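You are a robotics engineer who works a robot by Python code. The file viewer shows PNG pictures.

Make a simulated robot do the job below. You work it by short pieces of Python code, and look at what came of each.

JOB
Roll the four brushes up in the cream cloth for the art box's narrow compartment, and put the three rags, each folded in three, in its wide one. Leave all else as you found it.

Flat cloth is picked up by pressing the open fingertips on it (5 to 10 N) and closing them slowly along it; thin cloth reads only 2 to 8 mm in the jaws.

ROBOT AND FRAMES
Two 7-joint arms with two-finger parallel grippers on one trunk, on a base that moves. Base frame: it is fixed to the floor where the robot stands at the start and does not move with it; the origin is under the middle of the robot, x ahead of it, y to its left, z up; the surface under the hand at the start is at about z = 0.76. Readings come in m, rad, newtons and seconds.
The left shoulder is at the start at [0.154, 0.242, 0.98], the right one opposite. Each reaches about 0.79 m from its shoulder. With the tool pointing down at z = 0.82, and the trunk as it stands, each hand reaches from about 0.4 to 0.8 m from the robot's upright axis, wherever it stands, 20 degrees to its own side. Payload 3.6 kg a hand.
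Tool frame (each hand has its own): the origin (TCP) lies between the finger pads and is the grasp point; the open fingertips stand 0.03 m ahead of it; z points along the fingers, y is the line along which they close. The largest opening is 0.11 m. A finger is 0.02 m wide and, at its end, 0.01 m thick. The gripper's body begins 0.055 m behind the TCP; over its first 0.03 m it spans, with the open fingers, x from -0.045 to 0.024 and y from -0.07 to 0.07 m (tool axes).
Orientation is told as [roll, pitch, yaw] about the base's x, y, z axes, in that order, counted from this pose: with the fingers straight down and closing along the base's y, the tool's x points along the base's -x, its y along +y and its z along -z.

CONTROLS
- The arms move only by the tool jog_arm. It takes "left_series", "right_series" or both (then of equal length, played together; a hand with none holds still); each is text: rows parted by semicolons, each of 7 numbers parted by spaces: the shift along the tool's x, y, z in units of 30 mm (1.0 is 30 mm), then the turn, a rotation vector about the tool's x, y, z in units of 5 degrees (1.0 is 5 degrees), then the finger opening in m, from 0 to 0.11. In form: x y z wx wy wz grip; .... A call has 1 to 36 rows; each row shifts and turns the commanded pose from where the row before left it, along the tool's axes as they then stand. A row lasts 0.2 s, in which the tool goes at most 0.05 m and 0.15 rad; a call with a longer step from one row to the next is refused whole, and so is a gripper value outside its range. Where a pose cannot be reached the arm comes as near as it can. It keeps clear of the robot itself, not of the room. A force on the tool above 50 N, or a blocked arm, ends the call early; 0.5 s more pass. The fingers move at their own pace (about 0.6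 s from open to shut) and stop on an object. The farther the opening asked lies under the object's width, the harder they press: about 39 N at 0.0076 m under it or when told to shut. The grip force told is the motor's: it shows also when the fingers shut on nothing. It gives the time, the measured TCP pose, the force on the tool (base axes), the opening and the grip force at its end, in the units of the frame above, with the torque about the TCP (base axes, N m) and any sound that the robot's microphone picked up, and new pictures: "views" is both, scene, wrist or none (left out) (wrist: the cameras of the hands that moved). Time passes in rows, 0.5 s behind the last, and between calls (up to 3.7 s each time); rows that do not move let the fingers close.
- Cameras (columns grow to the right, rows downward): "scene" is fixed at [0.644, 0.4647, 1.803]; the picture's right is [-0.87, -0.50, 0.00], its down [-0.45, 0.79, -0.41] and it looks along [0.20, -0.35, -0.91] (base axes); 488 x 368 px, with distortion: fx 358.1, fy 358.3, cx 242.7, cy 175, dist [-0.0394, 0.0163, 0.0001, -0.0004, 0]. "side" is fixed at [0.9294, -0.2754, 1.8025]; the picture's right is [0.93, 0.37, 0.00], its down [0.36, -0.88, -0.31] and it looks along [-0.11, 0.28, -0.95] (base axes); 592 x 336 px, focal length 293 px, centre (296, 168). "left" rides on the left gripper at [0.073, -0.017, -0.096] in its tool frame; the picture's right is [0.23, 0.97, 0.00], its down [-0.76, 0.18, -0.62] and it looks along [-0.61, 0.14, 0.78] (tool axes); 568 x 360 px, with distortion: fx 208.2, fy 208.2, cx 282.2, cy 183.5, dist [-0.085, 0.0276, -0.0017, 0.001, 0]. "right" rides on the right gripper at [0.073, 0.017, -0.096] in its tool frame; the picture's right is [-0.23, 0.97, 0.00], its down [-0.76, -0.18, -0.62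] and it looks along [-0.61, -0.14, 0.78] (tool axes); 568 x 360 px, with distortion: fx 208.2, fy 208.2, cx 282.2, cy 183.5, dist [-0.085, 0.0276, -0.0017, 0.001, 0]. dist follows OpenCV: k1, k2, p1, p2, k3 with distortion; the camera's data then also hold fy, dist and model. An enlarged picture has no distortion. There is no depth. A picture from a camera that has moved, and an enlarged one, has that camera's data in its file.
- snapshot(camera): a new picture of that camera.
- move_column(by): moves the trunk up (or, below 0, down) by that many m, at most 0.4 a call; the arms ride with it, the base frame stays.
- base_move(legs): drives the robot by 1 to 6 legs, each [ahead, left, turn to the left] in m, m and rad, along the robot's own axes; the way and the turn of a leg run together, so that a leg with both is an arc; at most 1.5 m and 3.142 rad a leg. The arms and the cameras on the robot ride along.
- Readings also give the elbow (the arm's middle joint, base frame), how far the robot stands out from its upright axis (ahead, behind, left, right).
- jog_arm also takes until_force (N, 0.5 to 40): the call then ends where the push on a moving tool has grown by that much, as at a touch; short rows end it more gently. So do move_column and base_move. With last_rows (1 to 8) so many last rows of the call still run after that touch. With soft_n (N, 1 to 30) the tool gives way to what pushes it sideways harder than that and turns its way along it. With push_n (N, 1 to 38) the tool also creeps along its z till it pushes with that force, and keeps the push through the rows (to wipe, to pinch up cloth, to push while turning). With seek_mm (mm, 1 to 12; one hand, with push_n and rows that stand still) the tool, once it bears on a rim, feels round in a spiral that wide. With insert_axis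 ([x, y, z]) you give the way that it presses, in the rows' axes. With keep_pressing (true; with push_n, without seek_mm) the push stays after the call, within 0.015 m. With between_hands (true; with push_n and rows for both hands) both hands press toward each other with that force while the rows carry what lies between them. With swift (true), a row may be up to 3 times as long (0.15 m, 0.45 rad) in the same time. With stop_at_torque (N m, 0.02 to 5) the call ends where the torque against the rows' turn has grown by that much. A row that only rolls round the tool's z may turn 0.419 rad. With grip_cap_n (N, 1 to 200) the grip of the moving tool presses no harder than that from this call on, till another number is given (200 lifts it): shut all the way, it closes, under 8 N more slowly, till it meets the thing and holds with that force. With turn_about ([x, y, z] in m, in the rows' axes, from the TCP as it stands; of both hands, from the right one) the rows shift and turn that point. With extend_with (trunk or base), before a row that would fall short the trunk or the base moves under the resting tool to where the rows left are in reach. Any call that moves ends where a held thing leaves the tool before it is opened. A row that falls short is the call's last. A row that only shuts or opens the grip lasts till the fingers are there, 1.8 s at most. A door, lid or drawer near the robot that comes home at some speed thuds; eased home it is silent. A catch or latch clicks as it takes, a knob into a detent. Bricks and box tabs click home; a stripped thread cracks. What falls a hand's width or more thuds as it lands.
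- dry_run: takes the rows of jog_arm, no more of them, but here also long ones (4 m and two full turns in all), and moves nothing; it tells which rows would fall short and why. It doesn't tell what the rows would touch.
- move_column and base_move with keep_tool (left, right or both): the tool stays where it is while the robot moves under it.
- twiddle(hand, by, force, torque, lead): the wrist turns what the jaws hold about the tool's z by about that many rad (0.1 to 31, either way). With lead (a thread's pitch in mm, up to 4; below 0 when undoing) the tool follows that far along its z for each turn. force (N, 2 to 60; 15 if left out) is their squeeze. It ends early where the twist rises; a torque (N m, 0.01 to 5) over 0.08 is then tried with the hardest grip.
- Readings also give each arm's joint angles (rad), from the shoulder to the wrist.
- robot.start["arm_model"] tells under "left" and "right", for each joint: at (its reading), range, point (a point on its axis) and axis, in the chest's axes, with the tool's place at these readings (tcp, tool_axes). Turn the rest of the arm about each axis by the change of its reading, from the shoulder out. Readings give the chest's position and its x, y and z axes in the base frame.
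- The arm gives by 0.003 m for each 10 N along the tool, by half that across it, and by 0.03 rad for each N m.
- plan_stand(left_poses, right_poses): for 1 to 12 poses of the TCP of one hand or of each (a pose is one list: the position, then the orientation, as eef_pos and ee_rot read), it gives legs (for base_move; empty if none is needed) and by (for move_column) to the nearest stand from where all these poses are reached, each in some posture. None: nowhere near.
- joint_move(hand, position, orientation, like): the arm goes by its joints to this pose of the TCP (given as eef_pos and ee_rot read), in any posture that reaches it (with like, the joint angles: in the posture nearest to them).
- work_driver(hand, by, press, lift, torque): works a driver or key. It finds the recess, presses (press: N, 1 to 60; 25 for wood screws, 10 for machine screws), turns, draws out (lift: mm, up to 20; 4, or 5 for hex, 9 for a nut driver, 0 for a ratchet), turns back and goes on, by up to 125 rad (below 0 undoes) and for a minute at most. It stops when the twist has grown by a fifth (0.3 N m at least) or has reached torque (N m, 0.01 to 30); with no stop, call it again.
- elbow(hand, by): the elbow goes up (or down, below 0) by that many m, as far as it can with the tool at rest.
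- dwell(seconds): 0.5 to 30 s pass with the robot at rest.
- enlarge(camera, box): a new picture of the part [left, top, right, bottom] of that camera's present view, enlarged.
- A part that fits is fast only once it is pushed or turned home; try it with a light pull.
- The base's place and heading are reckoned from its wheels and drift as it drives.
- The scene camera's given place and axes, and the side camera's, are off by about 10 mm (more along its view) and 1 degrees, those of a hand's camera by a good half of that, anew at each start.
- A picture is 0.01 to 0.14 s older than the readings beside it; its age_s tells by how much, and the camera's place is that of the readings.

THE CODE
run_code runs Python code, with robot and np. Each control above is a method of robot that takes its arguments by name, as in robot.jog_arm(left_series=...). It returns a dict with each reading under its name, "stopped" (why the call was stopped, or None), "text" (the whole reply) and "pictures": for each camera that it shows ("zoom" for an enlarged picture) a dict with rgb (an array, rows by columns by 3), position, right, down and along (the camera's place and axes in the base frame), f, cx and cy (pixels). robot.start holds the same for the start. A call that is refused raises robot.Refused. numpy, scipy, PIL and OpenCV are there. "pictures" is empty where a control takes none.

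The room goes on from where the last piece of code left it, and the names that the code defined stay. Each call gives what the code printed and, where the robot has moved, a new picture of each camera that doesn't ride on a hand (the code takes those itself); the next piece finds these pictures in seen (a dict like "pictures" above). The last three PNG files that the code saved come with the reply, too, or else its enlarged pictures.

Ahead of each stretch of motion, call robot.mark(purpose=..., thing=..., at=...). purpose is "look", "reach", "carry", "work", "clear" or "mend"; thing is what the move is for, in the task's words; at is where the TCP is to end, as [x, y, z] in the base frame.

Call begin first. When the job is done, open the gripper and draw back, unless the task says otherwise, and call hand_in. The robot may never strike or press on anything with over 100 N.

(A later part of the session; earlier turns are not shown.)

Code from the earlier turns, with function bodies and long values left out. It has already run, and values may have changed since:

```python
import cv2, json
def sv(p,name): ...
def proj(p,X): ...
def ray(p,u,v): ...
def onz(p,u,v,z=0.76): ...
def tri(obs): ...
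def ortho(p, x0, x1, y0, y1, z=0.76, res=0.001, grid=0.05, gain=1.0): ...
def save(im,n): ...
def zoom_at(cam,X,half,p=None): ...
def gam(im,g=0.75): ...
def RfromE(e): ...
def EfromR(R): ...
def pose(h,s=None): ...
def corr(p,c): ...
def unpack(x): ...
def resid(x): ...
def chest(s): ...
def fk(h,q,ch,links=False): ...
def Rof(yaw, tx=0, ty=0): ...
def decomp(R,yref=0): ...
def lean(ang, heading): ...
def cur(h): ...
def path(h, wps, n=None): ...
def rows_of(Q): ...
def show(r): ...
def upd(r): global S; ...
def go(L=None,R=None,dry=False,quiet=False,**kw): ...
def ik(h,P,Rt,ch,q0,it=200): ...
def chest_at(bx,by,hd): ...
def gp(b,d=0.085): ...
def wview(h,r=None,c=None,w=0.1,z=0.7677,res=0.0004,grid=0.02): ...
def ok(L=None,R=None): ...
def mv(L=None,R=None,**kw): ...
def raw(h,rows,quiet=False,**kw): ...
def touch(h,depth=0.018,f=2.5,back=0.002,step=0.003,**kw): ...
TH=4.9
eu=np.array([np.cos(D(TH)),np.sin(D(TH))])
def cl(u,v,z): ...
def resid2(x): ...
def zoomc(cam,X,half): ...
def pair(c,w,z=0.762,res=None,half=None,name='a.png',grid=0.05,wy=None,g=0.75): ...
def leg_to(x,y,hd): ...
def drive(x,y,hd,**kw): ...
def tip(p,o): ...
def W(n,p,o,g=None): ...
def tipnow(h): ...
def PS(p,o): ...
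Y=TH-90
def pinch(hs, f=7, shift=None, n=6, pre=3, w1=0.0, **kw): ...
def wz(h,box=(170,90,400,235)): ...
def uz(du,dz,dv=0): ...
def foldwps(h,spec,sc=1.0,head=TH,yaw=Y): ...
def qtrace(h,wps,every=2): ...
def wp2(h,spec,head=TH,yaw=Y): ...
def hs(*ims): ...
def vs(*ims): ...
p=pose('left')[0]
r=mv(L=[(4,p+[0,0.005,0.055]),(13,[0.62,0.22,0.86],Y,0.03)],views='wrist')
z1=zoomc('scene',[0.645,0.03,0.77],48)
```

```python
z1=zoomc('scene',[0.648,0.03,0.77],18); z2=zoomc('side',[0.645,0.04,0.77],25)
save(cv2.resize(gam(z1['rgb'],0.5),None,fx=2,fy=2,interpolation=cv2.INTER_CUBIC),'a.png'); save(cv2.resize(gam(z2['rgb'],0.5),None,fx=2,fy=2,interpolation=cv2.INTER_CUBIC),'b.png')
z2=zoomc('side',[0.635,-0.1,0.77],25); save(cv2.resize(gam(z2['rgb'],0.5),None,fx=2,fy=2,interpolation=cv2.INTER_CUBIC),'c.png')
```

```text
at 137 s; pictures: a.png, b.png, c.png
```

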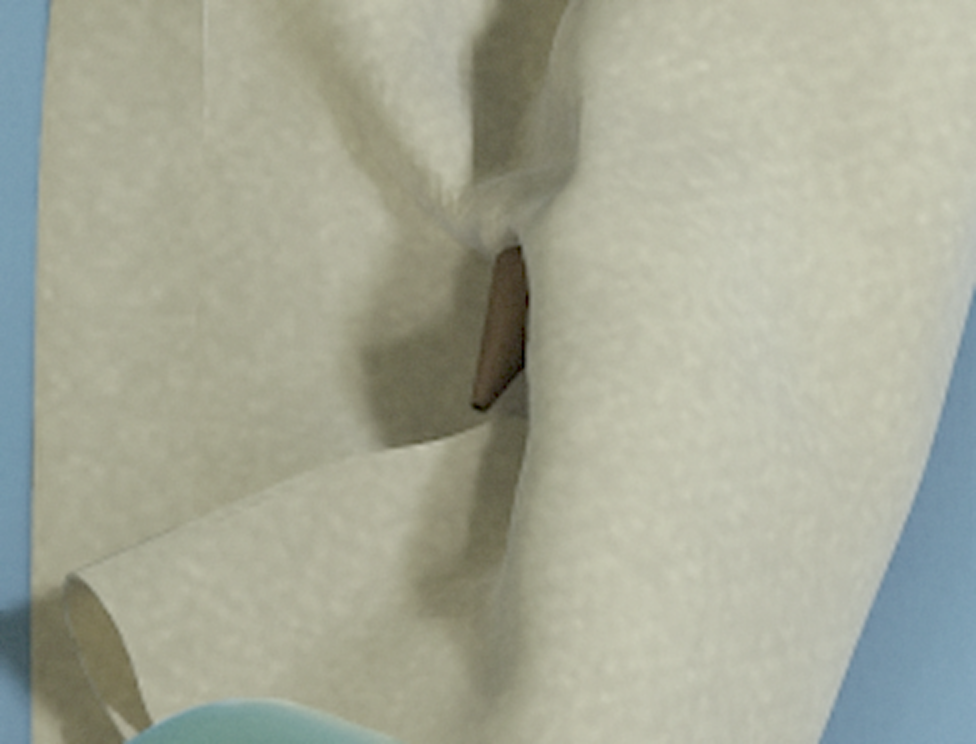

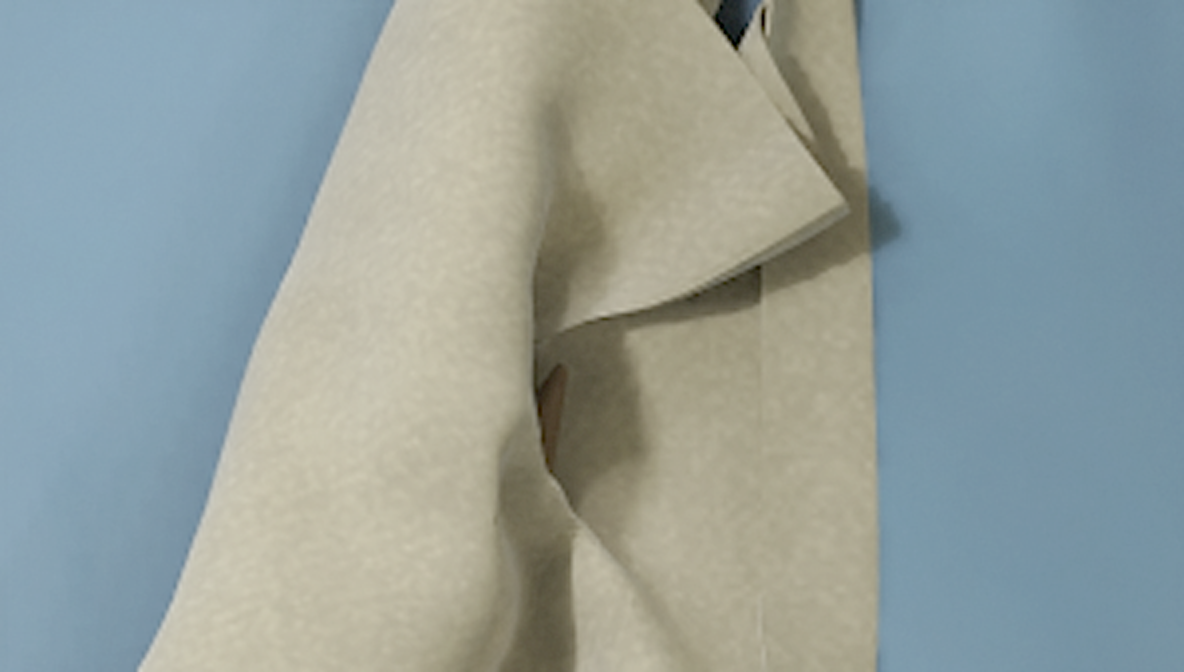

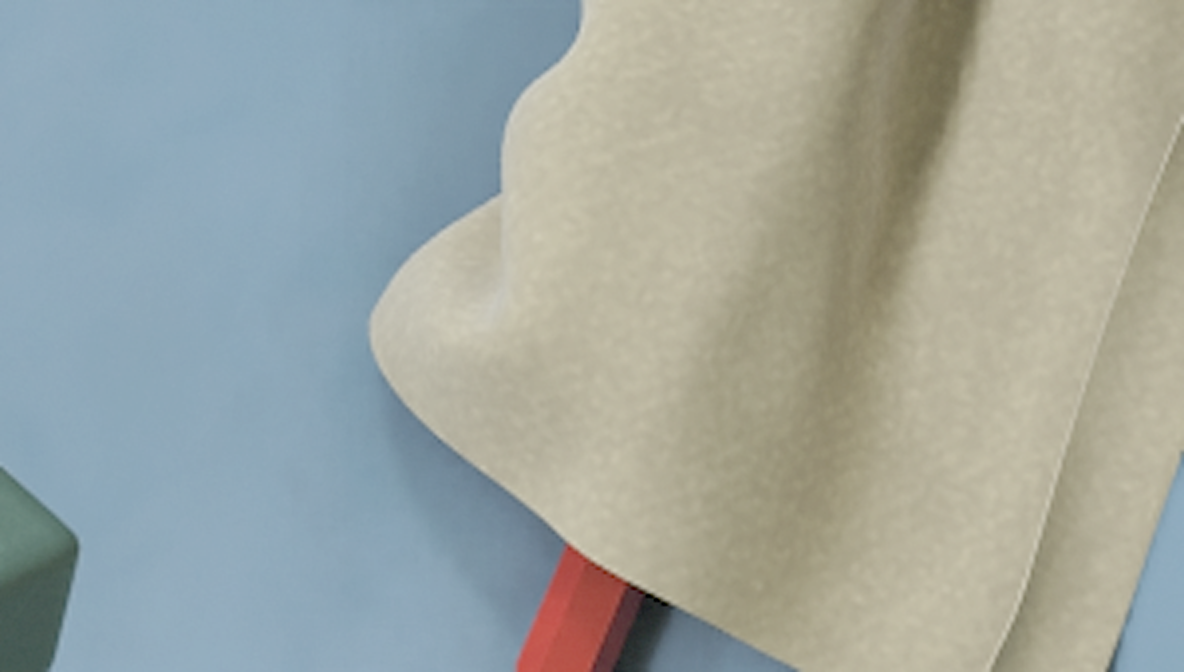

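```python
z1=zoomc('scene',[0.648,0.03,0.77],18); z2=zoomc('side',[0.645,0.04,0.77],25)
print('tip',tri([(z1,480/2,408/2),(z2,560/2,365/2)]))
robot.mark(purpose='mend',thing='red brush',at=[0.652,-0.146,0.794])
r=mv(L=[(7,[0.617,0.103,0.83],Y,0.0),(10,[0.617,0.101,0.812])],R=[(7,[0.652,-0.152,0.85],-88.5,0.035),(10,[0.652,-0.147,0.825])],views='wrist')
a,pa=wview('left',r,z=0.765,w=0.08); b,pb=wview('right',r,z=0.775,w=0.08); save(hs(a,b),'b.png')
```

```text
tip (array([0.6439, 0.036 , 0.7722]), [0.00020170916122902452, 0.0002017091612290089])
t=139.4 stopped=None base [0.0429, -0.0587, 0.085]
  left [0.6168 0.1006 0.811 ] [-85.2   0.1   0.4] F [-0.1, -0.1, 0.4] w 0.0 gf 23.9 q [ 1.83  0.47 -1.34  1.65  2.24 -2.18  0.35]
  right [ 0.6524 -0.1465  0.8256] [-88.5   0.   -0.3] F [0.0, -0.2, 0.1] w 0.034 gf 0.0 q [ 2.25  0.52 -1.87  1.62 -1.84  1.69 -0.98]
  > left joints allow a turn about the tool's z of: [3.665, -3.491] | right joints allow a turn about the tool's z of: [4.363, -1.92]
at 140 s; pictures: scene, side, b.png
```

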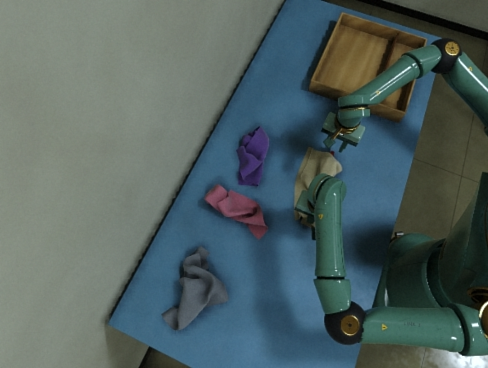

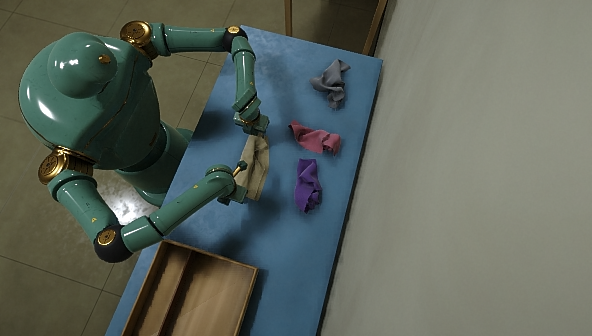

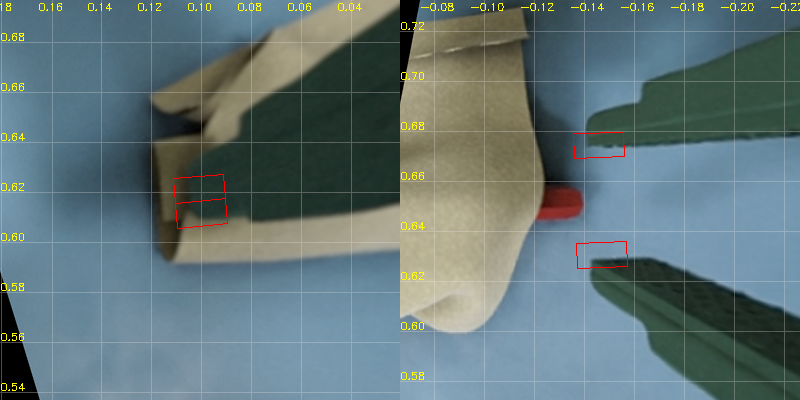

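```python
mv(L=[(4,[0.617,0.101,0.797])],R=[(5,[0.6497,-0.141,0.795],-88.3,0.03)])
r=touch('left',depth=0.012,f=3.0,back=0)
r=raw('right',[[0,0,0,0,0,0,w] for w in (0.02,0.006,0.006)])
p=pose('right')[0]; ax=np.array([0.03,-1,0]); ax/=np.linalg.norm(ax)
r=mv(R=[(8,p+0.04*ax)],views='wrist')
a,b=pair((0.66,-0.03),0.17,z=0.772)
sv(r['pictures']['right'],'b.png')
```

```text
t=145.7 stopped=None base [0.0429, -0.0587, 0.085]
  left [0.6167 0.1005 0.8009] [-85.2  -0.1   0.1] F [0.0, -0.6, 8.0] w 0.0 gf 24.9 q [ 1.8   0.47 -1.34  1.65  2.21 -2.17  0.34]
  right [ 0.6487 -0.1418  0.7949] [-88.5   0.   -0.2] F [0.1, -0.2, -0.3] w 0.0311 gf 0.1 q [ 2.18  0.51 -1.88  1.63 -1.87  1.63 -0.93]
  > left joints allow a turn about the tool's z of: [3.665, -3.491] | right joints allow a turn about the tool's z of: [4.363, -2.094]
t=147.0 stopped=stopped in row 2 (left hand): the force on the tool changed by as much as was asked; the commanded pose now lies on the row's line, as far along as the tool got base [0.0429, -0.0587, 0.085]
  left [0.6171 0.1013 0.801 ] [-85.2  -0.2  -0.2] F [0.3, -0.1, 3.3] w 0.0 gf 24.6 q [ 1.78  0.47 -1.31  1.66  2.2  -2.19  0.35]
  right [ 0.6491 -0.1418  0.795 ] [-88.5   0.   -0.2] F [0.1, -0.2, -0.2] w 0.0311 gf 0.0 q [ 2.18  0.51 -1.88  1.63 -1.87  1.63 -0.93]
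  > left joints allow a turn about the tool's z of: [3.665, -3.491] | stopped in row 2 (left hand): the force on the tool changed by as much as was asked; the commanded pose now lies on the row's line, as far along as the tool got
t=148.1 stopped=None base [0.0429, -0.0587, 0.085]
  left [0.6169 0.1008 0.8011] [-85.2  -0.2  -0.1] F [0.2, 0.1, 2.3] w 0.0 gf 24.6 q [ 1.78  0.47 -1.31  1.66  2.2  -2.19  0.35]
  right [ 0.6495 -0.1417  0.7954] [-88.5   0.   -0.1] F [0.2, -0.1, -0.3] w 0.0127 gf 35.2 q [ 2.18  0.51 -1.88  1.63 -1.87  1.63 -0.93]
  > right joints allow a turn about the tool's z of: [4.363, -2.094]
t=150.5 stopped=None base [0.0429, -0.0587, 0.085]
  left [0.617  0.1009 0.8001] [-85.2  -0.1  -0. ] F [0.2, -0.1, 0.0] w 0.0 gf 24.3 q [ 1.78  0.47 -1.31  1.66  2.2  -2.19  0.35]
  right [ 0.6505 -0.1819  0.7955] [-88.6   0.   -0.1] F [0.0, 0.1, 0.0] w 0.0127 gf 35.0 q [ 2.2   0.61 -1.9   1.68 -1.88  1.63 -0.99]
  > right joints allow a turn about the tool's z of: [4.538, -1.92]
at 151 s; pictures: scene, side, a.png, b.png
```

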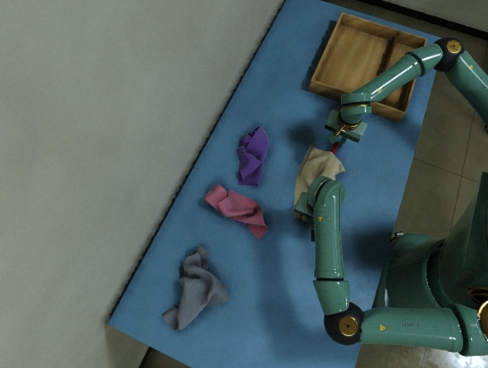

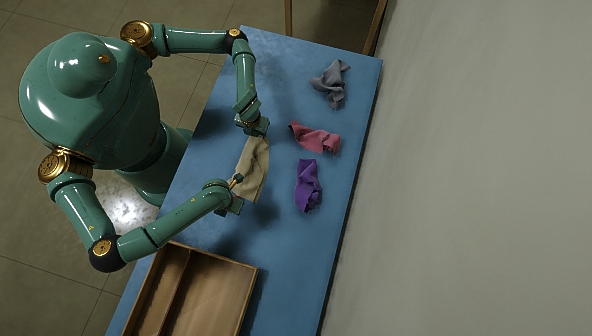

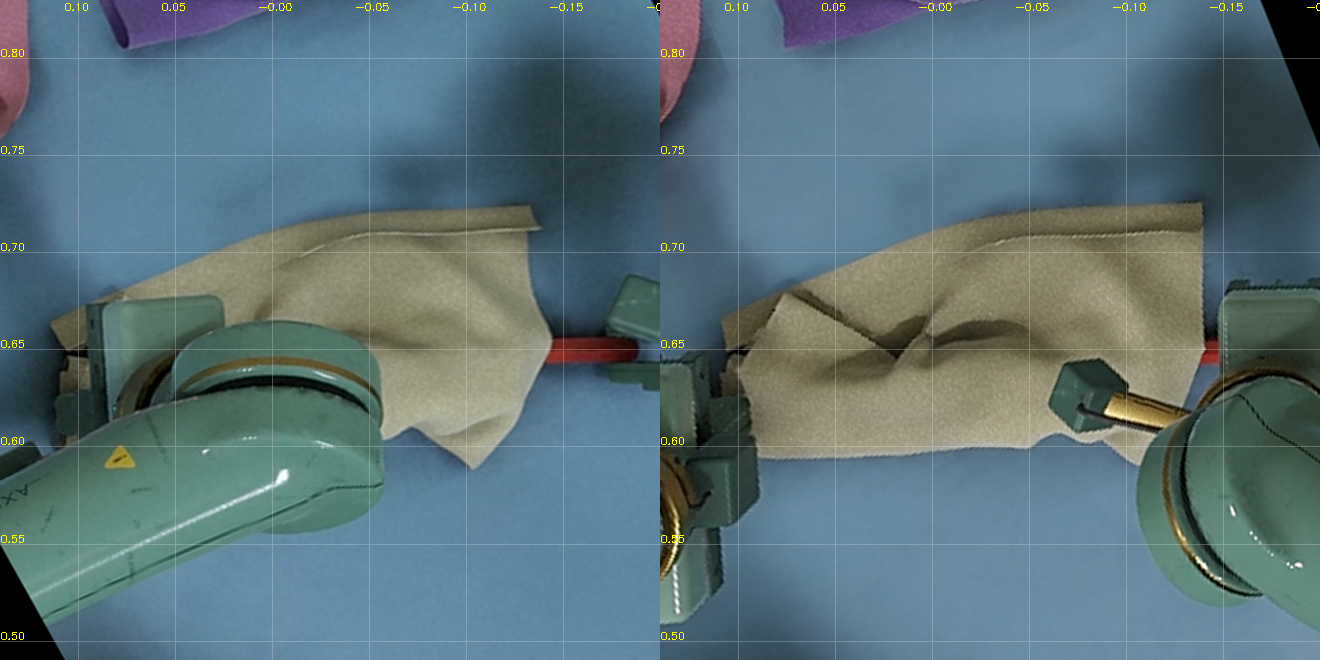

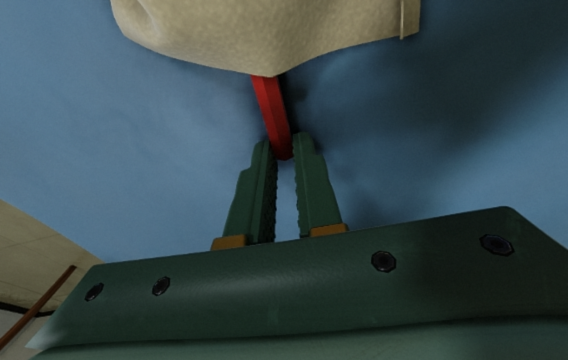

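```python
z2=zoomc('side',[0.645,0.01,0.77],36); save(cv2.resize(gam(z2['rgb'],0.55),None,fx=2,fy=2,interpolation=cv2.INTER_CUBIC),'a.png')
z1=zoomc('scene',[0.64,0.06,0.77],36); save(cv2.resize(gam(z1['rgb'],0.55),None,fx=2,fy=2,interpolation=cv2.INTER_CUBIC),'c.png')
save(hs(gam(robot.snapshot(camera='left')['pictures']['left']['rgb']),wz('left')),'b.png')
```

```text
at 151 s; pictures: a.png, c.png, b.png
```

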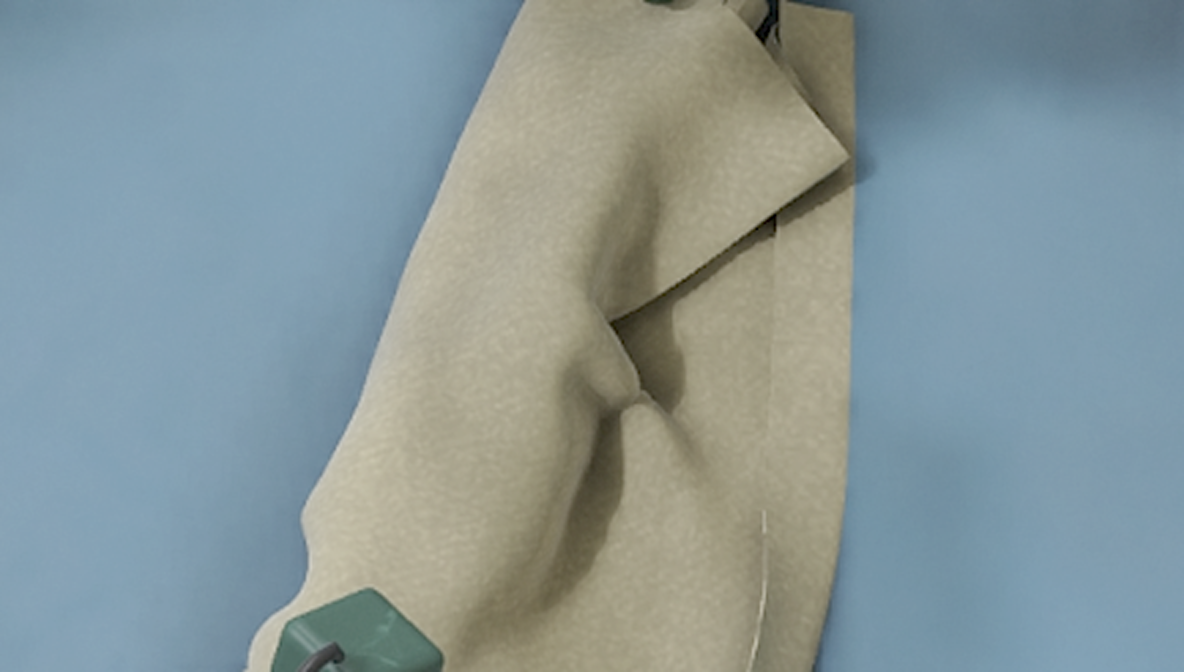

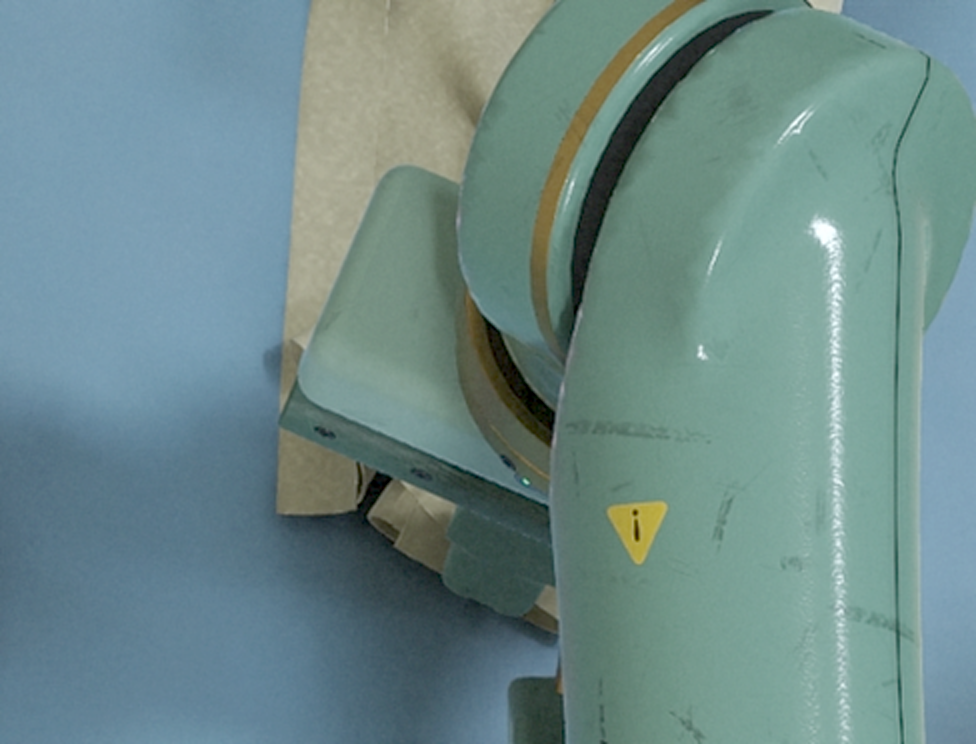

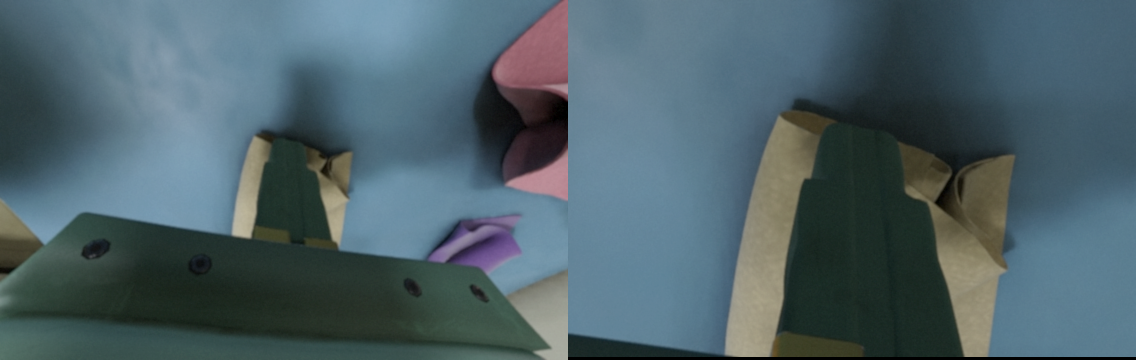

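```python
r=touch('left',depth=0.014,f=3.0,back=0,step=0.002)
p=pose('right')[0]
r=mv(R=[(8,p+0.05*ax)],views='wrist')
a,b=pair((0.66,-0.03),0.17,z=0.772)
sv(r['pictures']['right'],'b.png')
```

```text
t=153.0 stopped=stopped in row 7 (left hand): the force on the tool changed by as much as was asked; the commanded pose now lies on the row's line, as far along as the tool got base [0.0429, -0.0587, 0.085]
  left [0.617  0.1011 0.7898] [-85.1  -0.2  -0. ] F [-0.2, -0.2, 1.1] w 0.0 gf 24.1 q [ 1.76  0.47 -1.31  1.66  2.17 -2.17  0.34]
  right [ 0.6504 -0.1816  0.7954] [-88.6   0.   -0.1] F [0.1, -0.3, -0.2] w 0.0127 gf 35.4 q [ 2.2   0.61 -1.9   1.68 -1.88  1.63 -0.99]
  > left joints allow a turn about the tool's z of: [3.665, -3.491] | stopped in row 7 (left hand): the force on the tool changed by as much as was asked; the commanded pose now lies on the row's line, as far along as the tool got
t=155.0 stopped=None base [0.0429, -0.0587, 0.085]
  left [0.617  0.1006 0.7894] [-85.1  -0.2  -0. ] F [0.2, -0.2, 0.4] w 0.0 gf 24.1 q [ 1.76  0.47 -1.31  1.66  2.17 -2.17  0.34]
  right [ 0.6511 -0.2317  0.7953] [-88.5   0.   -0.1] F [-0.1, 0.2, -0.2] w 0.0127 gf 35.1 q [ 2.22  0.74 -1.94  1.72 -1.89  1.63 -1.08]
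  > right joints allow a turn about the tool's z of: [4.538, -1.92]
at 156 s; pictures: scene, side, a.png, b.png
```

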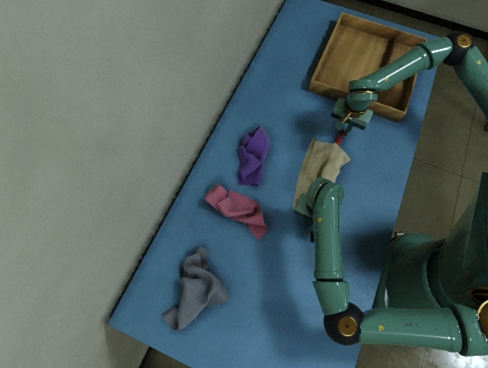

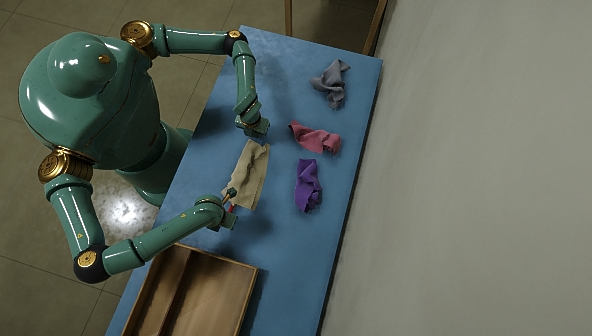

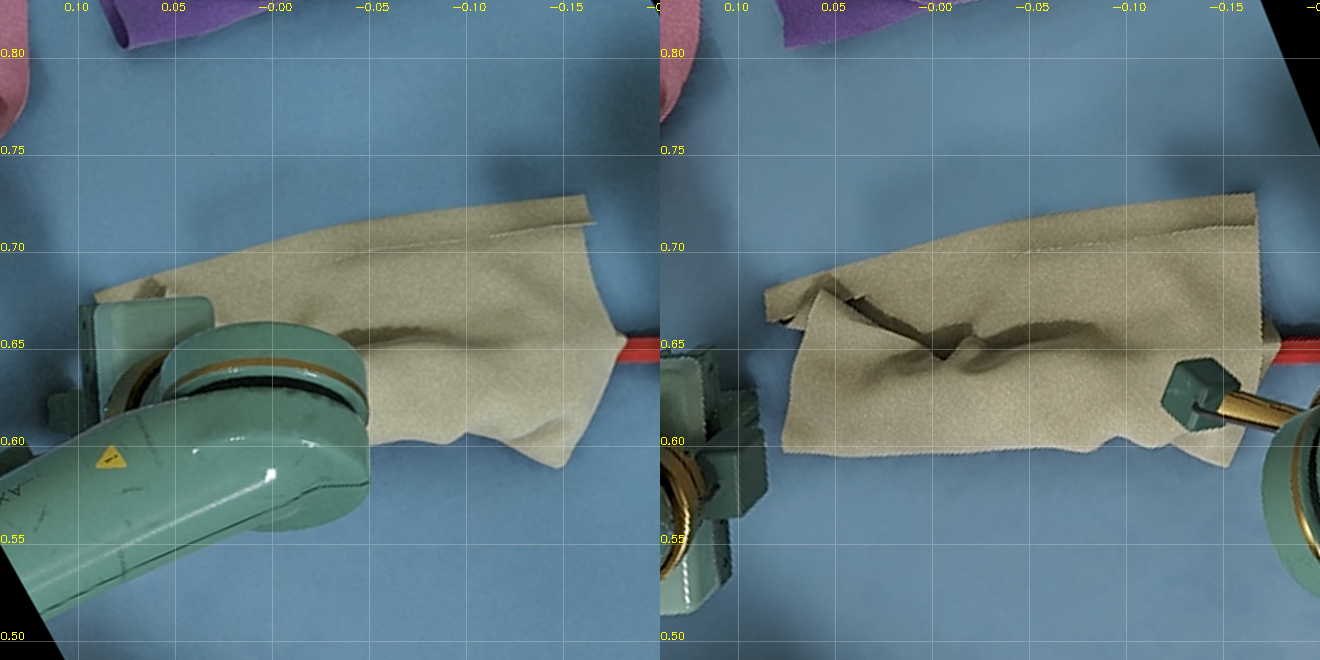

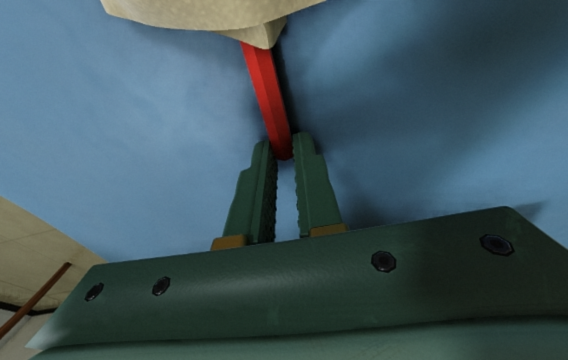

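```python
pl=pose('left')[0]; pr=pose('right')[0]
robot.mark(purpose='mend',thing='cream cloth',at=[0.68,0.06,0.79])
r=mv(L=[(3,pl),(7,pl+[0.01,0.0,0.05],Y,0.02),(14,[0.675,0.10,0.85],-78,0.036)],
     R=[(2,pr,None,0.028),(3,pr),(7,pr+[0.005,0.003,0.05]),(14,[0.72,-0.15,0.85],Y,0.036)],views='wrist',grip_cap_n=200)
a,pa=wview('left',r,c=(0.66,0.04),z=0.762,w=0.09); b,pb=wview('right',r,c=(0.69,-0.14),z=0.766,w=0.09); save(hs(a,b),'b.png')
a,b=pair((0.66,-0.04),0.17,z=0.765)
save(hs(wz('left',(200,110,400,236)),wz('right',(180,60,380,186))),'c.png')
```

```text
t=159.9 stopped=None base [0.0429, -0.0587, 0.085]
  left [0.6752 0.1    0.8499] [-78.2   0.2   0.3] F [0.0, 0.0, 0.2] w 0.0351 gf 0.1 q [ 1.93  0.34 -1.34  1.31  2.3  -2.24  0.32]
  right [ 0.7204 -0.1504  0.8502] [-85.3   0.3   0. ] F [0.0, -0.1, -0.2] w 0.0354 gf 0.0 q [ 2.25  0.39 -1.89  1.24 -1.79  1.77 -1.33]
  > left joints allow a turn about the tool's z of: [3.665, -3.316] | right joints allow a turn about the tool's z of: [4.712, -1.571]
at 160 s; pictures: scene, side, b.png, a.png, c.png
```

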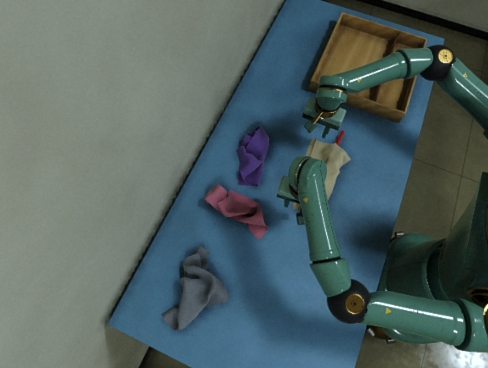

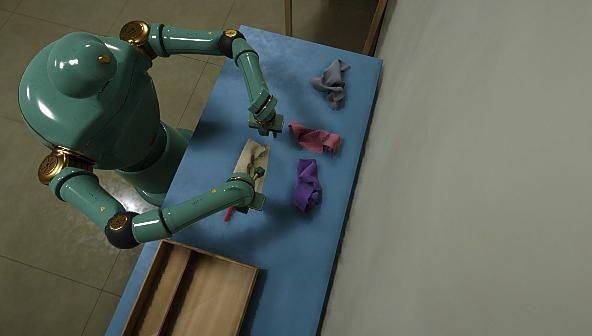

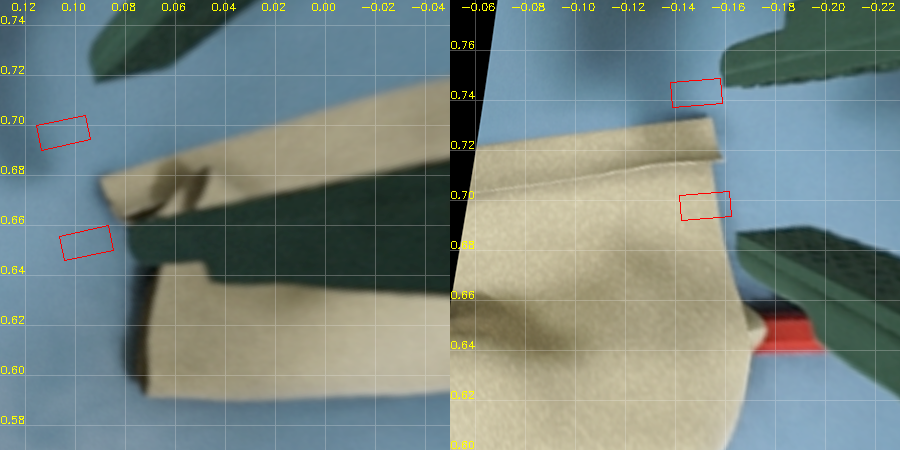

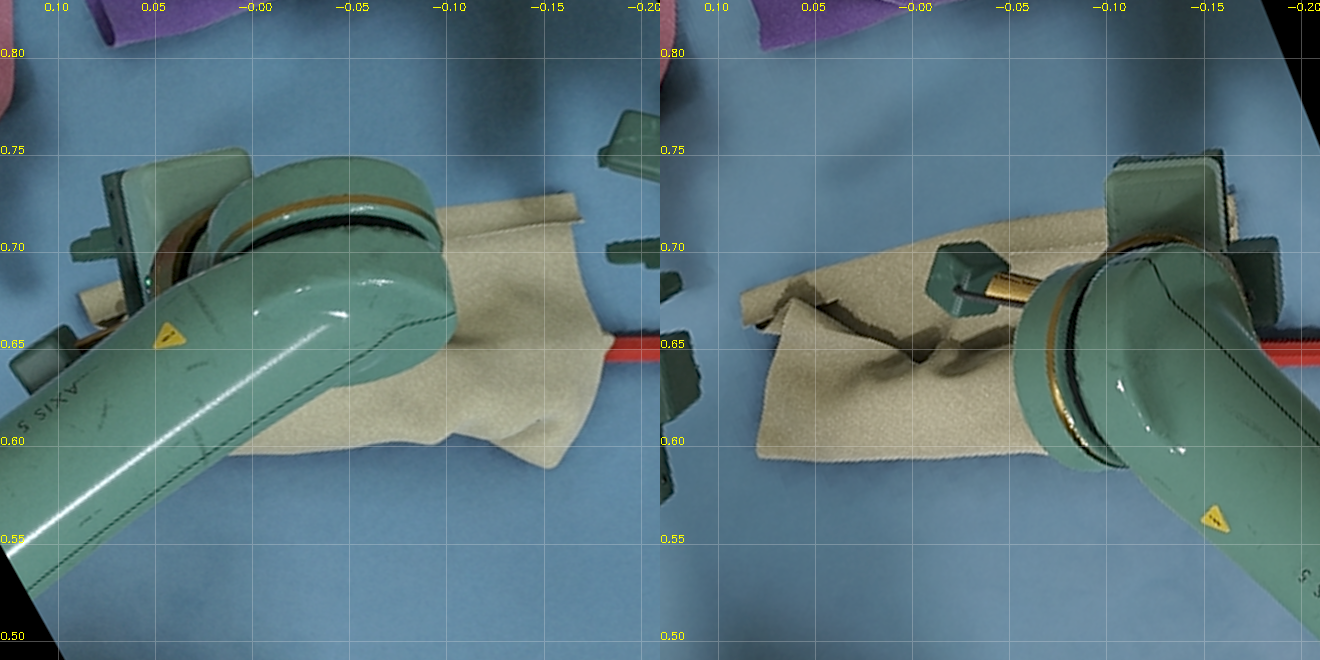

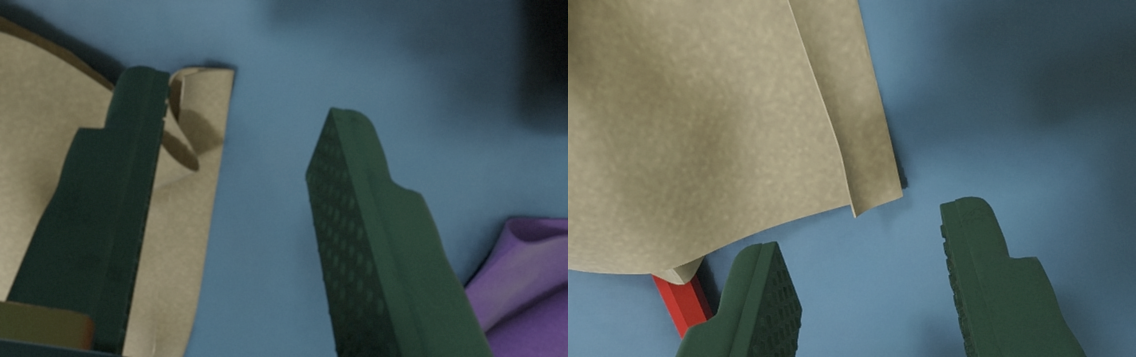

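```python
L=[(4,[0.692,0.035,0.815],-76,0.023),(7,[0.689,0.026,0.7935]),(9,[0.678,0.024,0.7915])]
R=[(5,[0.711,-0.147,0.815],-83,0.025),(9,[0.7095,-0.147,0.796])]
r=mv(L=L,R=R)
r=pinch(['left','right'],shift={'left':-0.004*eu,'right':-0.008*eu},n=5,views='wrist')
save(hs(wz('left'),wz('right')),'b.png')
```

```text
t=162.0 stopped=None base [0.0429, -0.0587, 0.085]
  left [0.6779 0.0238 0.7913] [-75.9  -0.2  -0.2] F [0.0, -0.2, 0.2] w 0.0221 gf 0.1 q [ 1.81  0.14 -1.34  1.2   2.09 -2.12  0.34]
  right [ 0.7096 -0.1475  0.7965] [-82.7   0.   -0.1] F [-0.1, 0.0, 0.0] w 0.0254 gf 0.1 q [ 2.16  0.41 -1.9   1.32 -1.83  1.66 -1.26]
  > left joints allow a turn about the tool's z of: [3.665, -3.316] | right joints allow a turn about the tool's z of: [4.712, -1.745]
t=164.4 stopped=None base [0.0429, -0.0587, 0.085]
  left [0.6743 0.0234 0.7872] [-75.9   0.   -0.3] F [1.2, 0.5, 6.3] w 0.0019 gf 39.0 q [ 1.8   0.15 -1.34  1.22  2.08 -2.12  0.35]
  right [ 0.7022 -0.1471  0.7933] [-82.8  -0.5  -0.2] F [1.1, 0.4, 5.1] w 0.0019 gf 39.3 q [ 2.16  0.42 -1.9   1.36 -1.84  1.65 -1.23]
  > left joints allow a turn about the tool's z of: [3.665, -3.316] | right joints allow a turn about the tool's z of: [4.363, -1.745]
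at 166 s; pictures: scene, side, b.png
```

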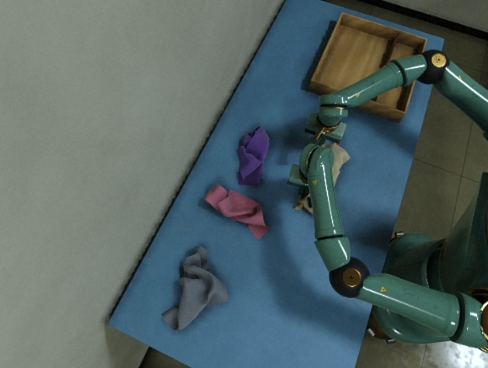

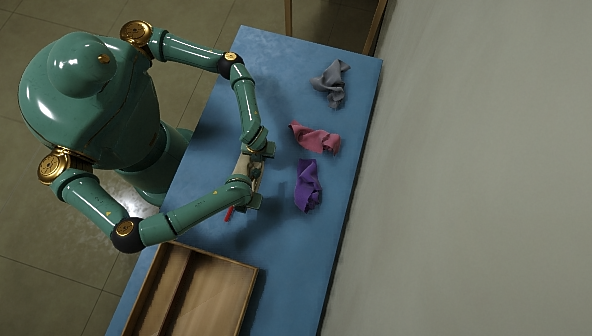

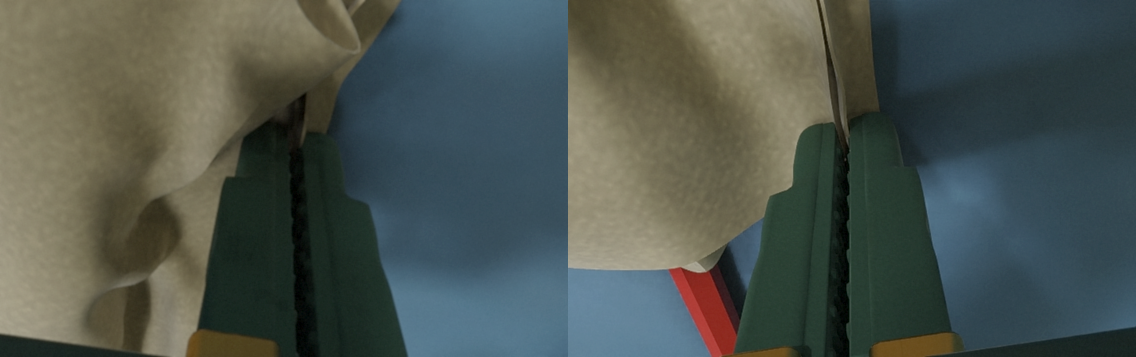

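```python
def T(n,p,yaw,l=0,g=None,head=TH): return W(n,p,(yaw,*lean(l,head)),g)
L=[T(4,[0.683,0.023,0.795],-80),T(9,[0.64,0.02,0.853],-86),T(13,[0.585,0.018,0.868],-87,4)]
R=[T(4,[0.70,-0.1485,0.80],-84),T(9,[0.647,-0.152,0.858],-86),T(13,[0.592,-0.154,0.873],-87,4)]
r=mv(L=L,R=R,views='wrist')
save(hs(gam(r['pictures']['left']['rgb']),gam(r['pictures']['right']['rgb'])),'b.png')
a,b=pair((0.62,-0.05),0.17,z=0.765)
```

```text
t=173.1 stopped=None base [0.0429, -0.0587, 0.085]
  left [0.5829 0.0179 0.8947] [-86.9   0.5  -3.8] F [-0.1, -0.2, 0.2] w 0.0019 gf 39.0 q [ 2.08  0.29 -1.4   1.68  2.42 -2.19  0.57]
  right [ 0.5897 -0.1553  0.9002] [-87.2   0.6  -3.6] F [0.1, -0.1, 0.0] w 0.0019 gf 39.2 q [ 2.42  0.64 -1.79  1.9  -1.82  1.79 -0.88]
  > left joints allow a turn about the tool's z of: [4.014, -3.316] | right joints allow a turn about the tool's z of: [4.363, -2.094]
at 175 s; pictures: scene, side, b.png, a.png
```

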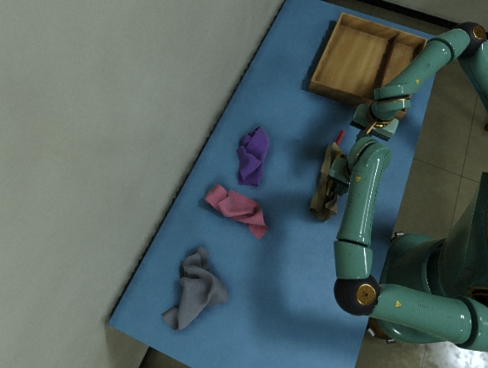

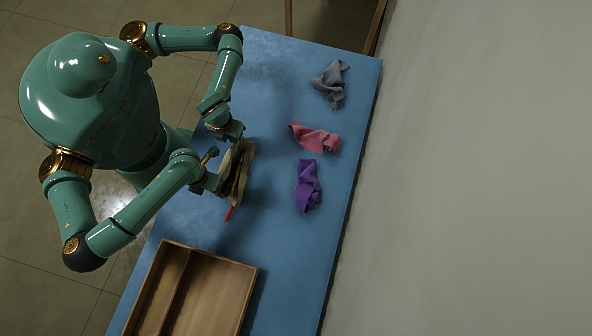

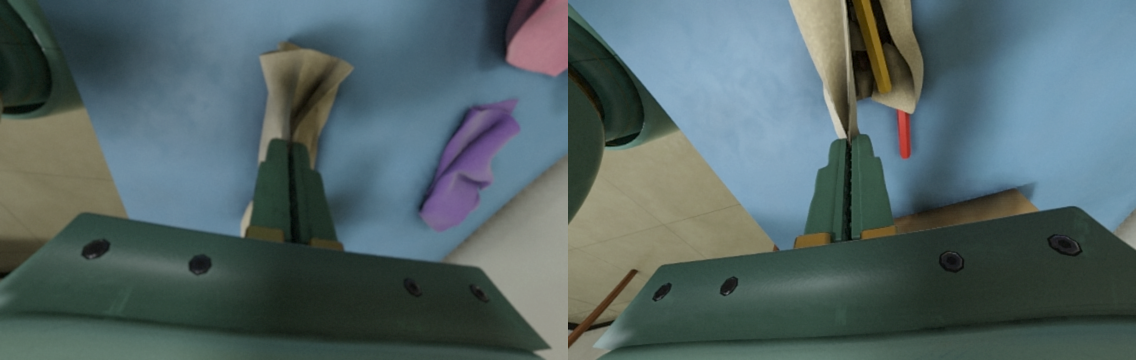

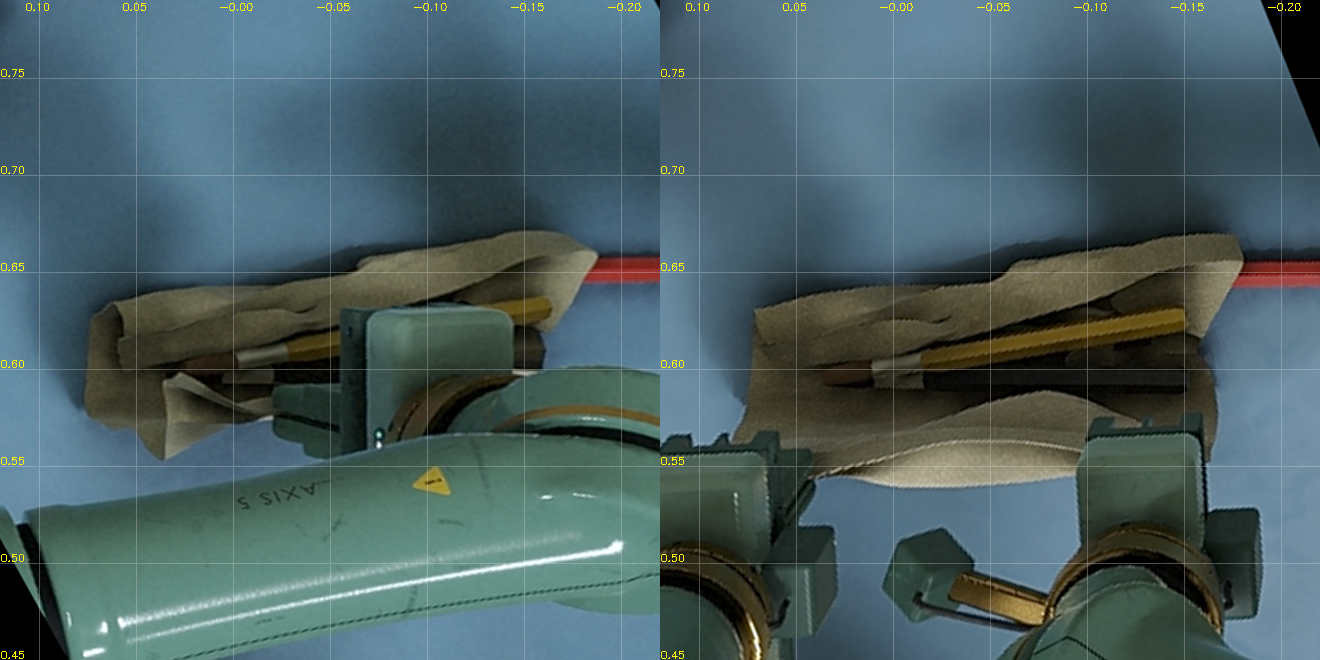

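```python
z2=zoomc('side',[0.615,-0.06,0.77],60); save(cv2.resize(gam(z2['rgb'],0.42),None,fx=2,fy=2,interpolation=cv2.INTER_CUBIC),'a.png')
z2=zoomc('side',[0.615,-0.11,0.77],28); save(cv2.resize(gam(z2['rgb'],0.4),None,fx=2,fy=2,interpolation=cv2.INTER_CUBIC),'c.png')
z=robot.enlarge(camera='right',box=[210,0,410,130])['pictures']['zoom']; save(cv2.resize(gam(z['rgb'],0.5),None,fx=2,fy=2,interpolation=cv2.INTER_CUBIC),'b.png')
```

```text
at 177 s; pictures: a.png, c.png, b.png
```

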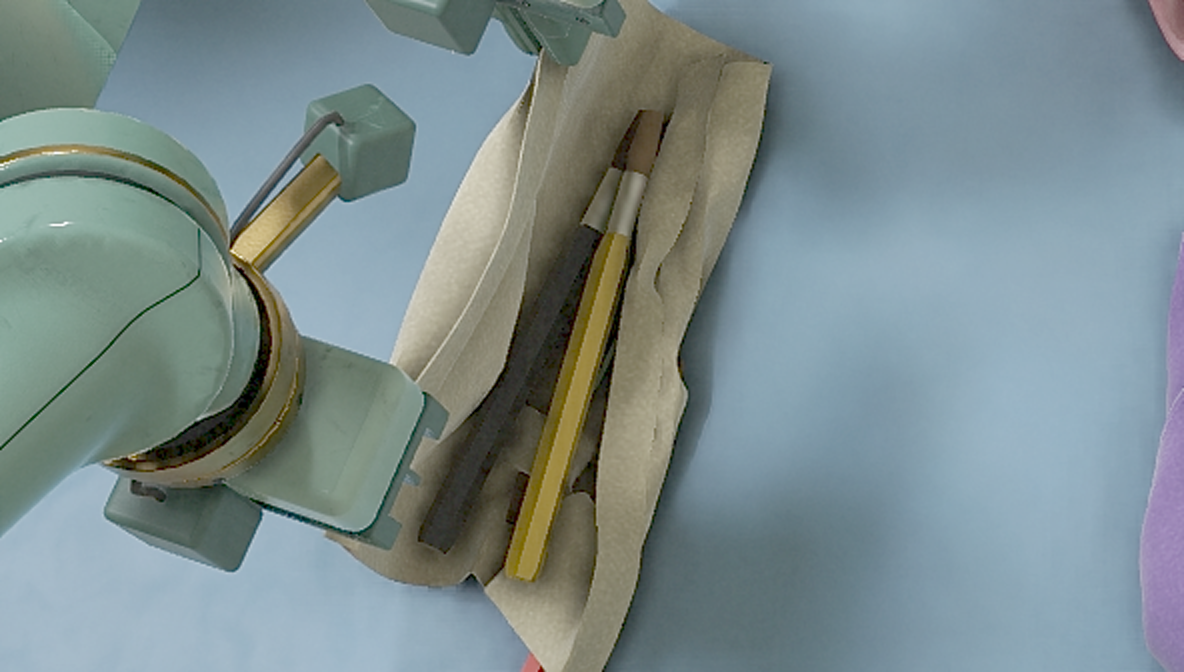

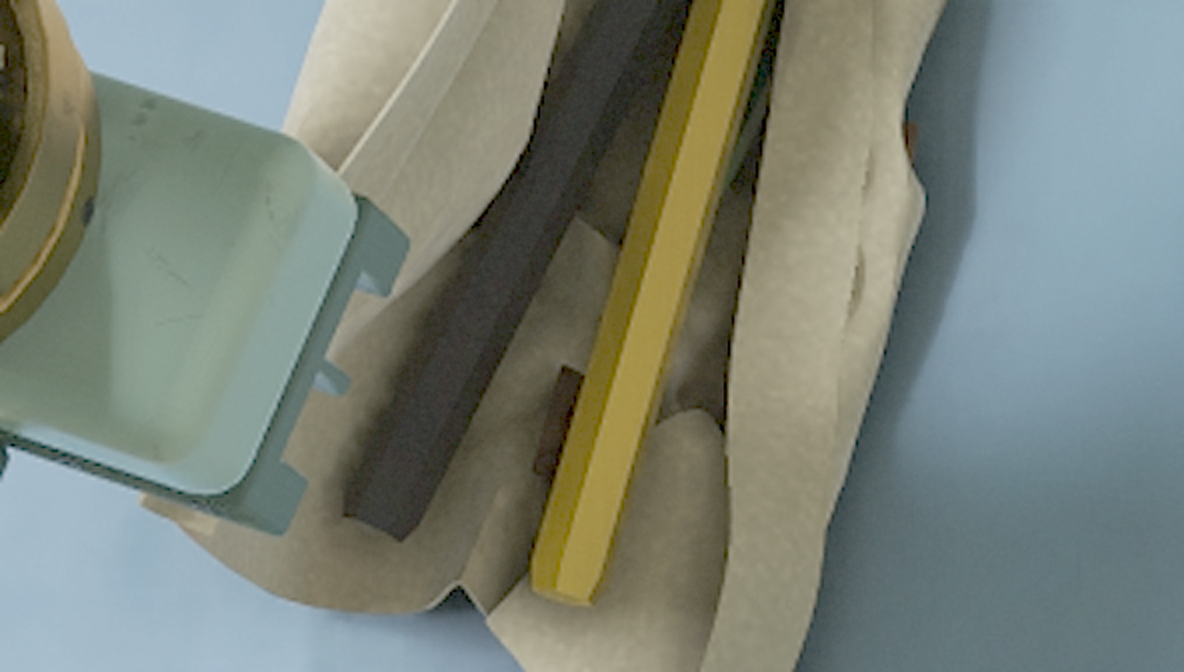

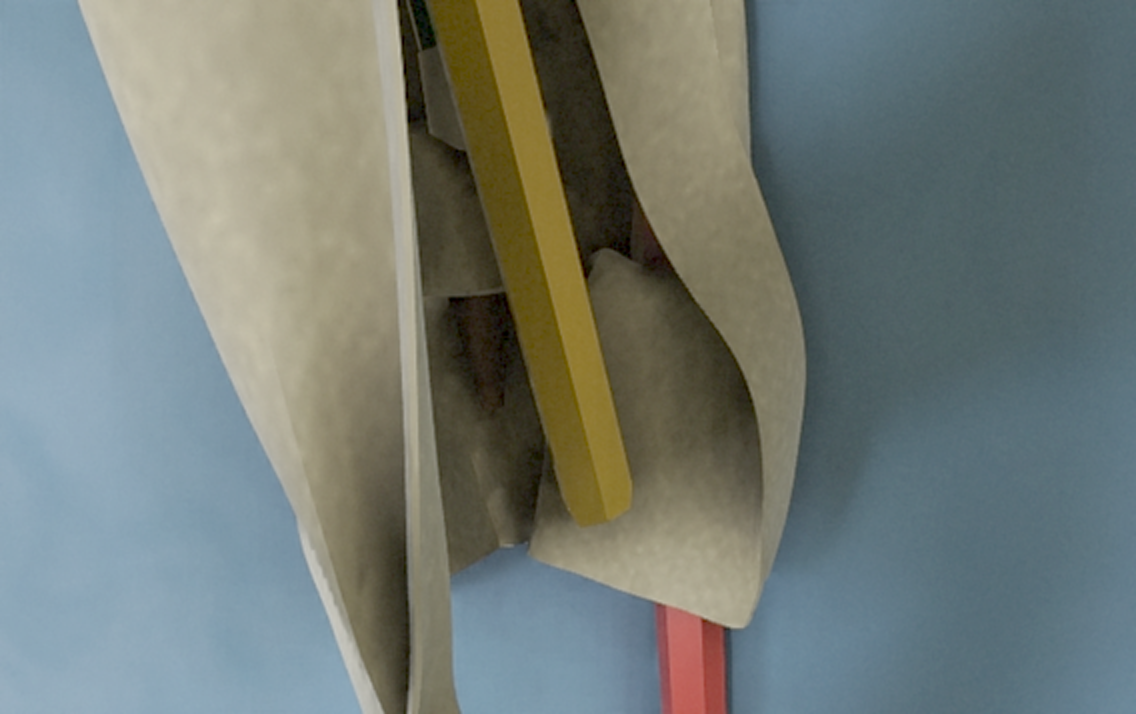

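```python
L=[T(4,[0.52,0.016,0.835],-87,6),T(9,[0.472,0.014,0.772],-87,8),T(11,[0.468,0.014,0.772],-87,8,0.018),T(14,[0.452,0.016,0.80],-87,2,0.02),T(20,[0.50,0.13,0.85],Y,0,0.0)]
R=[T(4,[0.527,-0.156,0.84],-87,6),T(9,[0.479,-0.158,0.777],-87,8),T(11,[0.475,-0.158,0.777],-87,8,0.018),T(14,[0.459,-0.16,0.805],-87,2,0.02),T(20,[0.60,-0.245,0.85],-88,0,0.032)]
qtrace('left',L,4)
r=mv(L=L,R=R,views='wrist')
a,b=pair((0.57,-0.07),0.19,z=0.765,g=0.6)
z2=zoomc('side',[0.625,-0.06,0.77],55); save(cv2.resize(gam(z2['rgb'],0.5),None,fx=2,fy=2,interpolation=cv2.INTER_CUBIC),'b.png')
z2=zoomc('scene',[0.625,-0.06,0.77],48); save(cv2.resize(gam(z2['rgb'],0.5),None,fx=2,fy=2,interpolation=cv2.INTER_CUBIC),'c.png')
```

```text
left 0 [ 2.07  0.29 -1.39  1.68  2.41 -2.19  0.57] 0.0 0.0
left 4 [ 2.05  0.35 -1.43  1.99  2.33 -2.1   0.76] 0.0 0.0
left 8 [ 1.94  0.35 -1.51  2.19  2.14 -2.04  0.91] 0.0 0.0
left 12 [ 1.95  0.34 -1.52  2.22  2.16 -2.03  0.94] 0.0001 0.0
left 16 [ 2.03  0.47 -1.44  2.19  2.4  -2.05  0.83] 0.0 0.0
left 20 [ 2.06  0.72 -1.39  2.13  2.53 -2.16  0.62] 0.0001 0.0
t=181.1 stopped=None base [0.0429, -0.0587, 0.085]
  left [0.5    0.1305 0.8798] [-85.2  -0.4  -0.2] F [0.1, -0.4, 0.2] w 0.0 gf 30.4 q [ 2.04  0.72 -1.36  2.14  2.53 -2.18  0.64]
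  right [ 0.5997 -0.2445  0.8807] [-87.9   0.   -0.3] F [-0.3, -0.1, -0.1] w 0.0321 gf 0.1 q [ 2.43  0.86 -1.9   1.92 -1.85  1.83 -1.1 ]
  > left joints allow a turn about the tool's z of: [4.014, -3.142] | right joints allow a turn about the tool's z of: [4.712, -1.92]
at 181 s; pictures: scene, side, a.png, b.png, c.png
```

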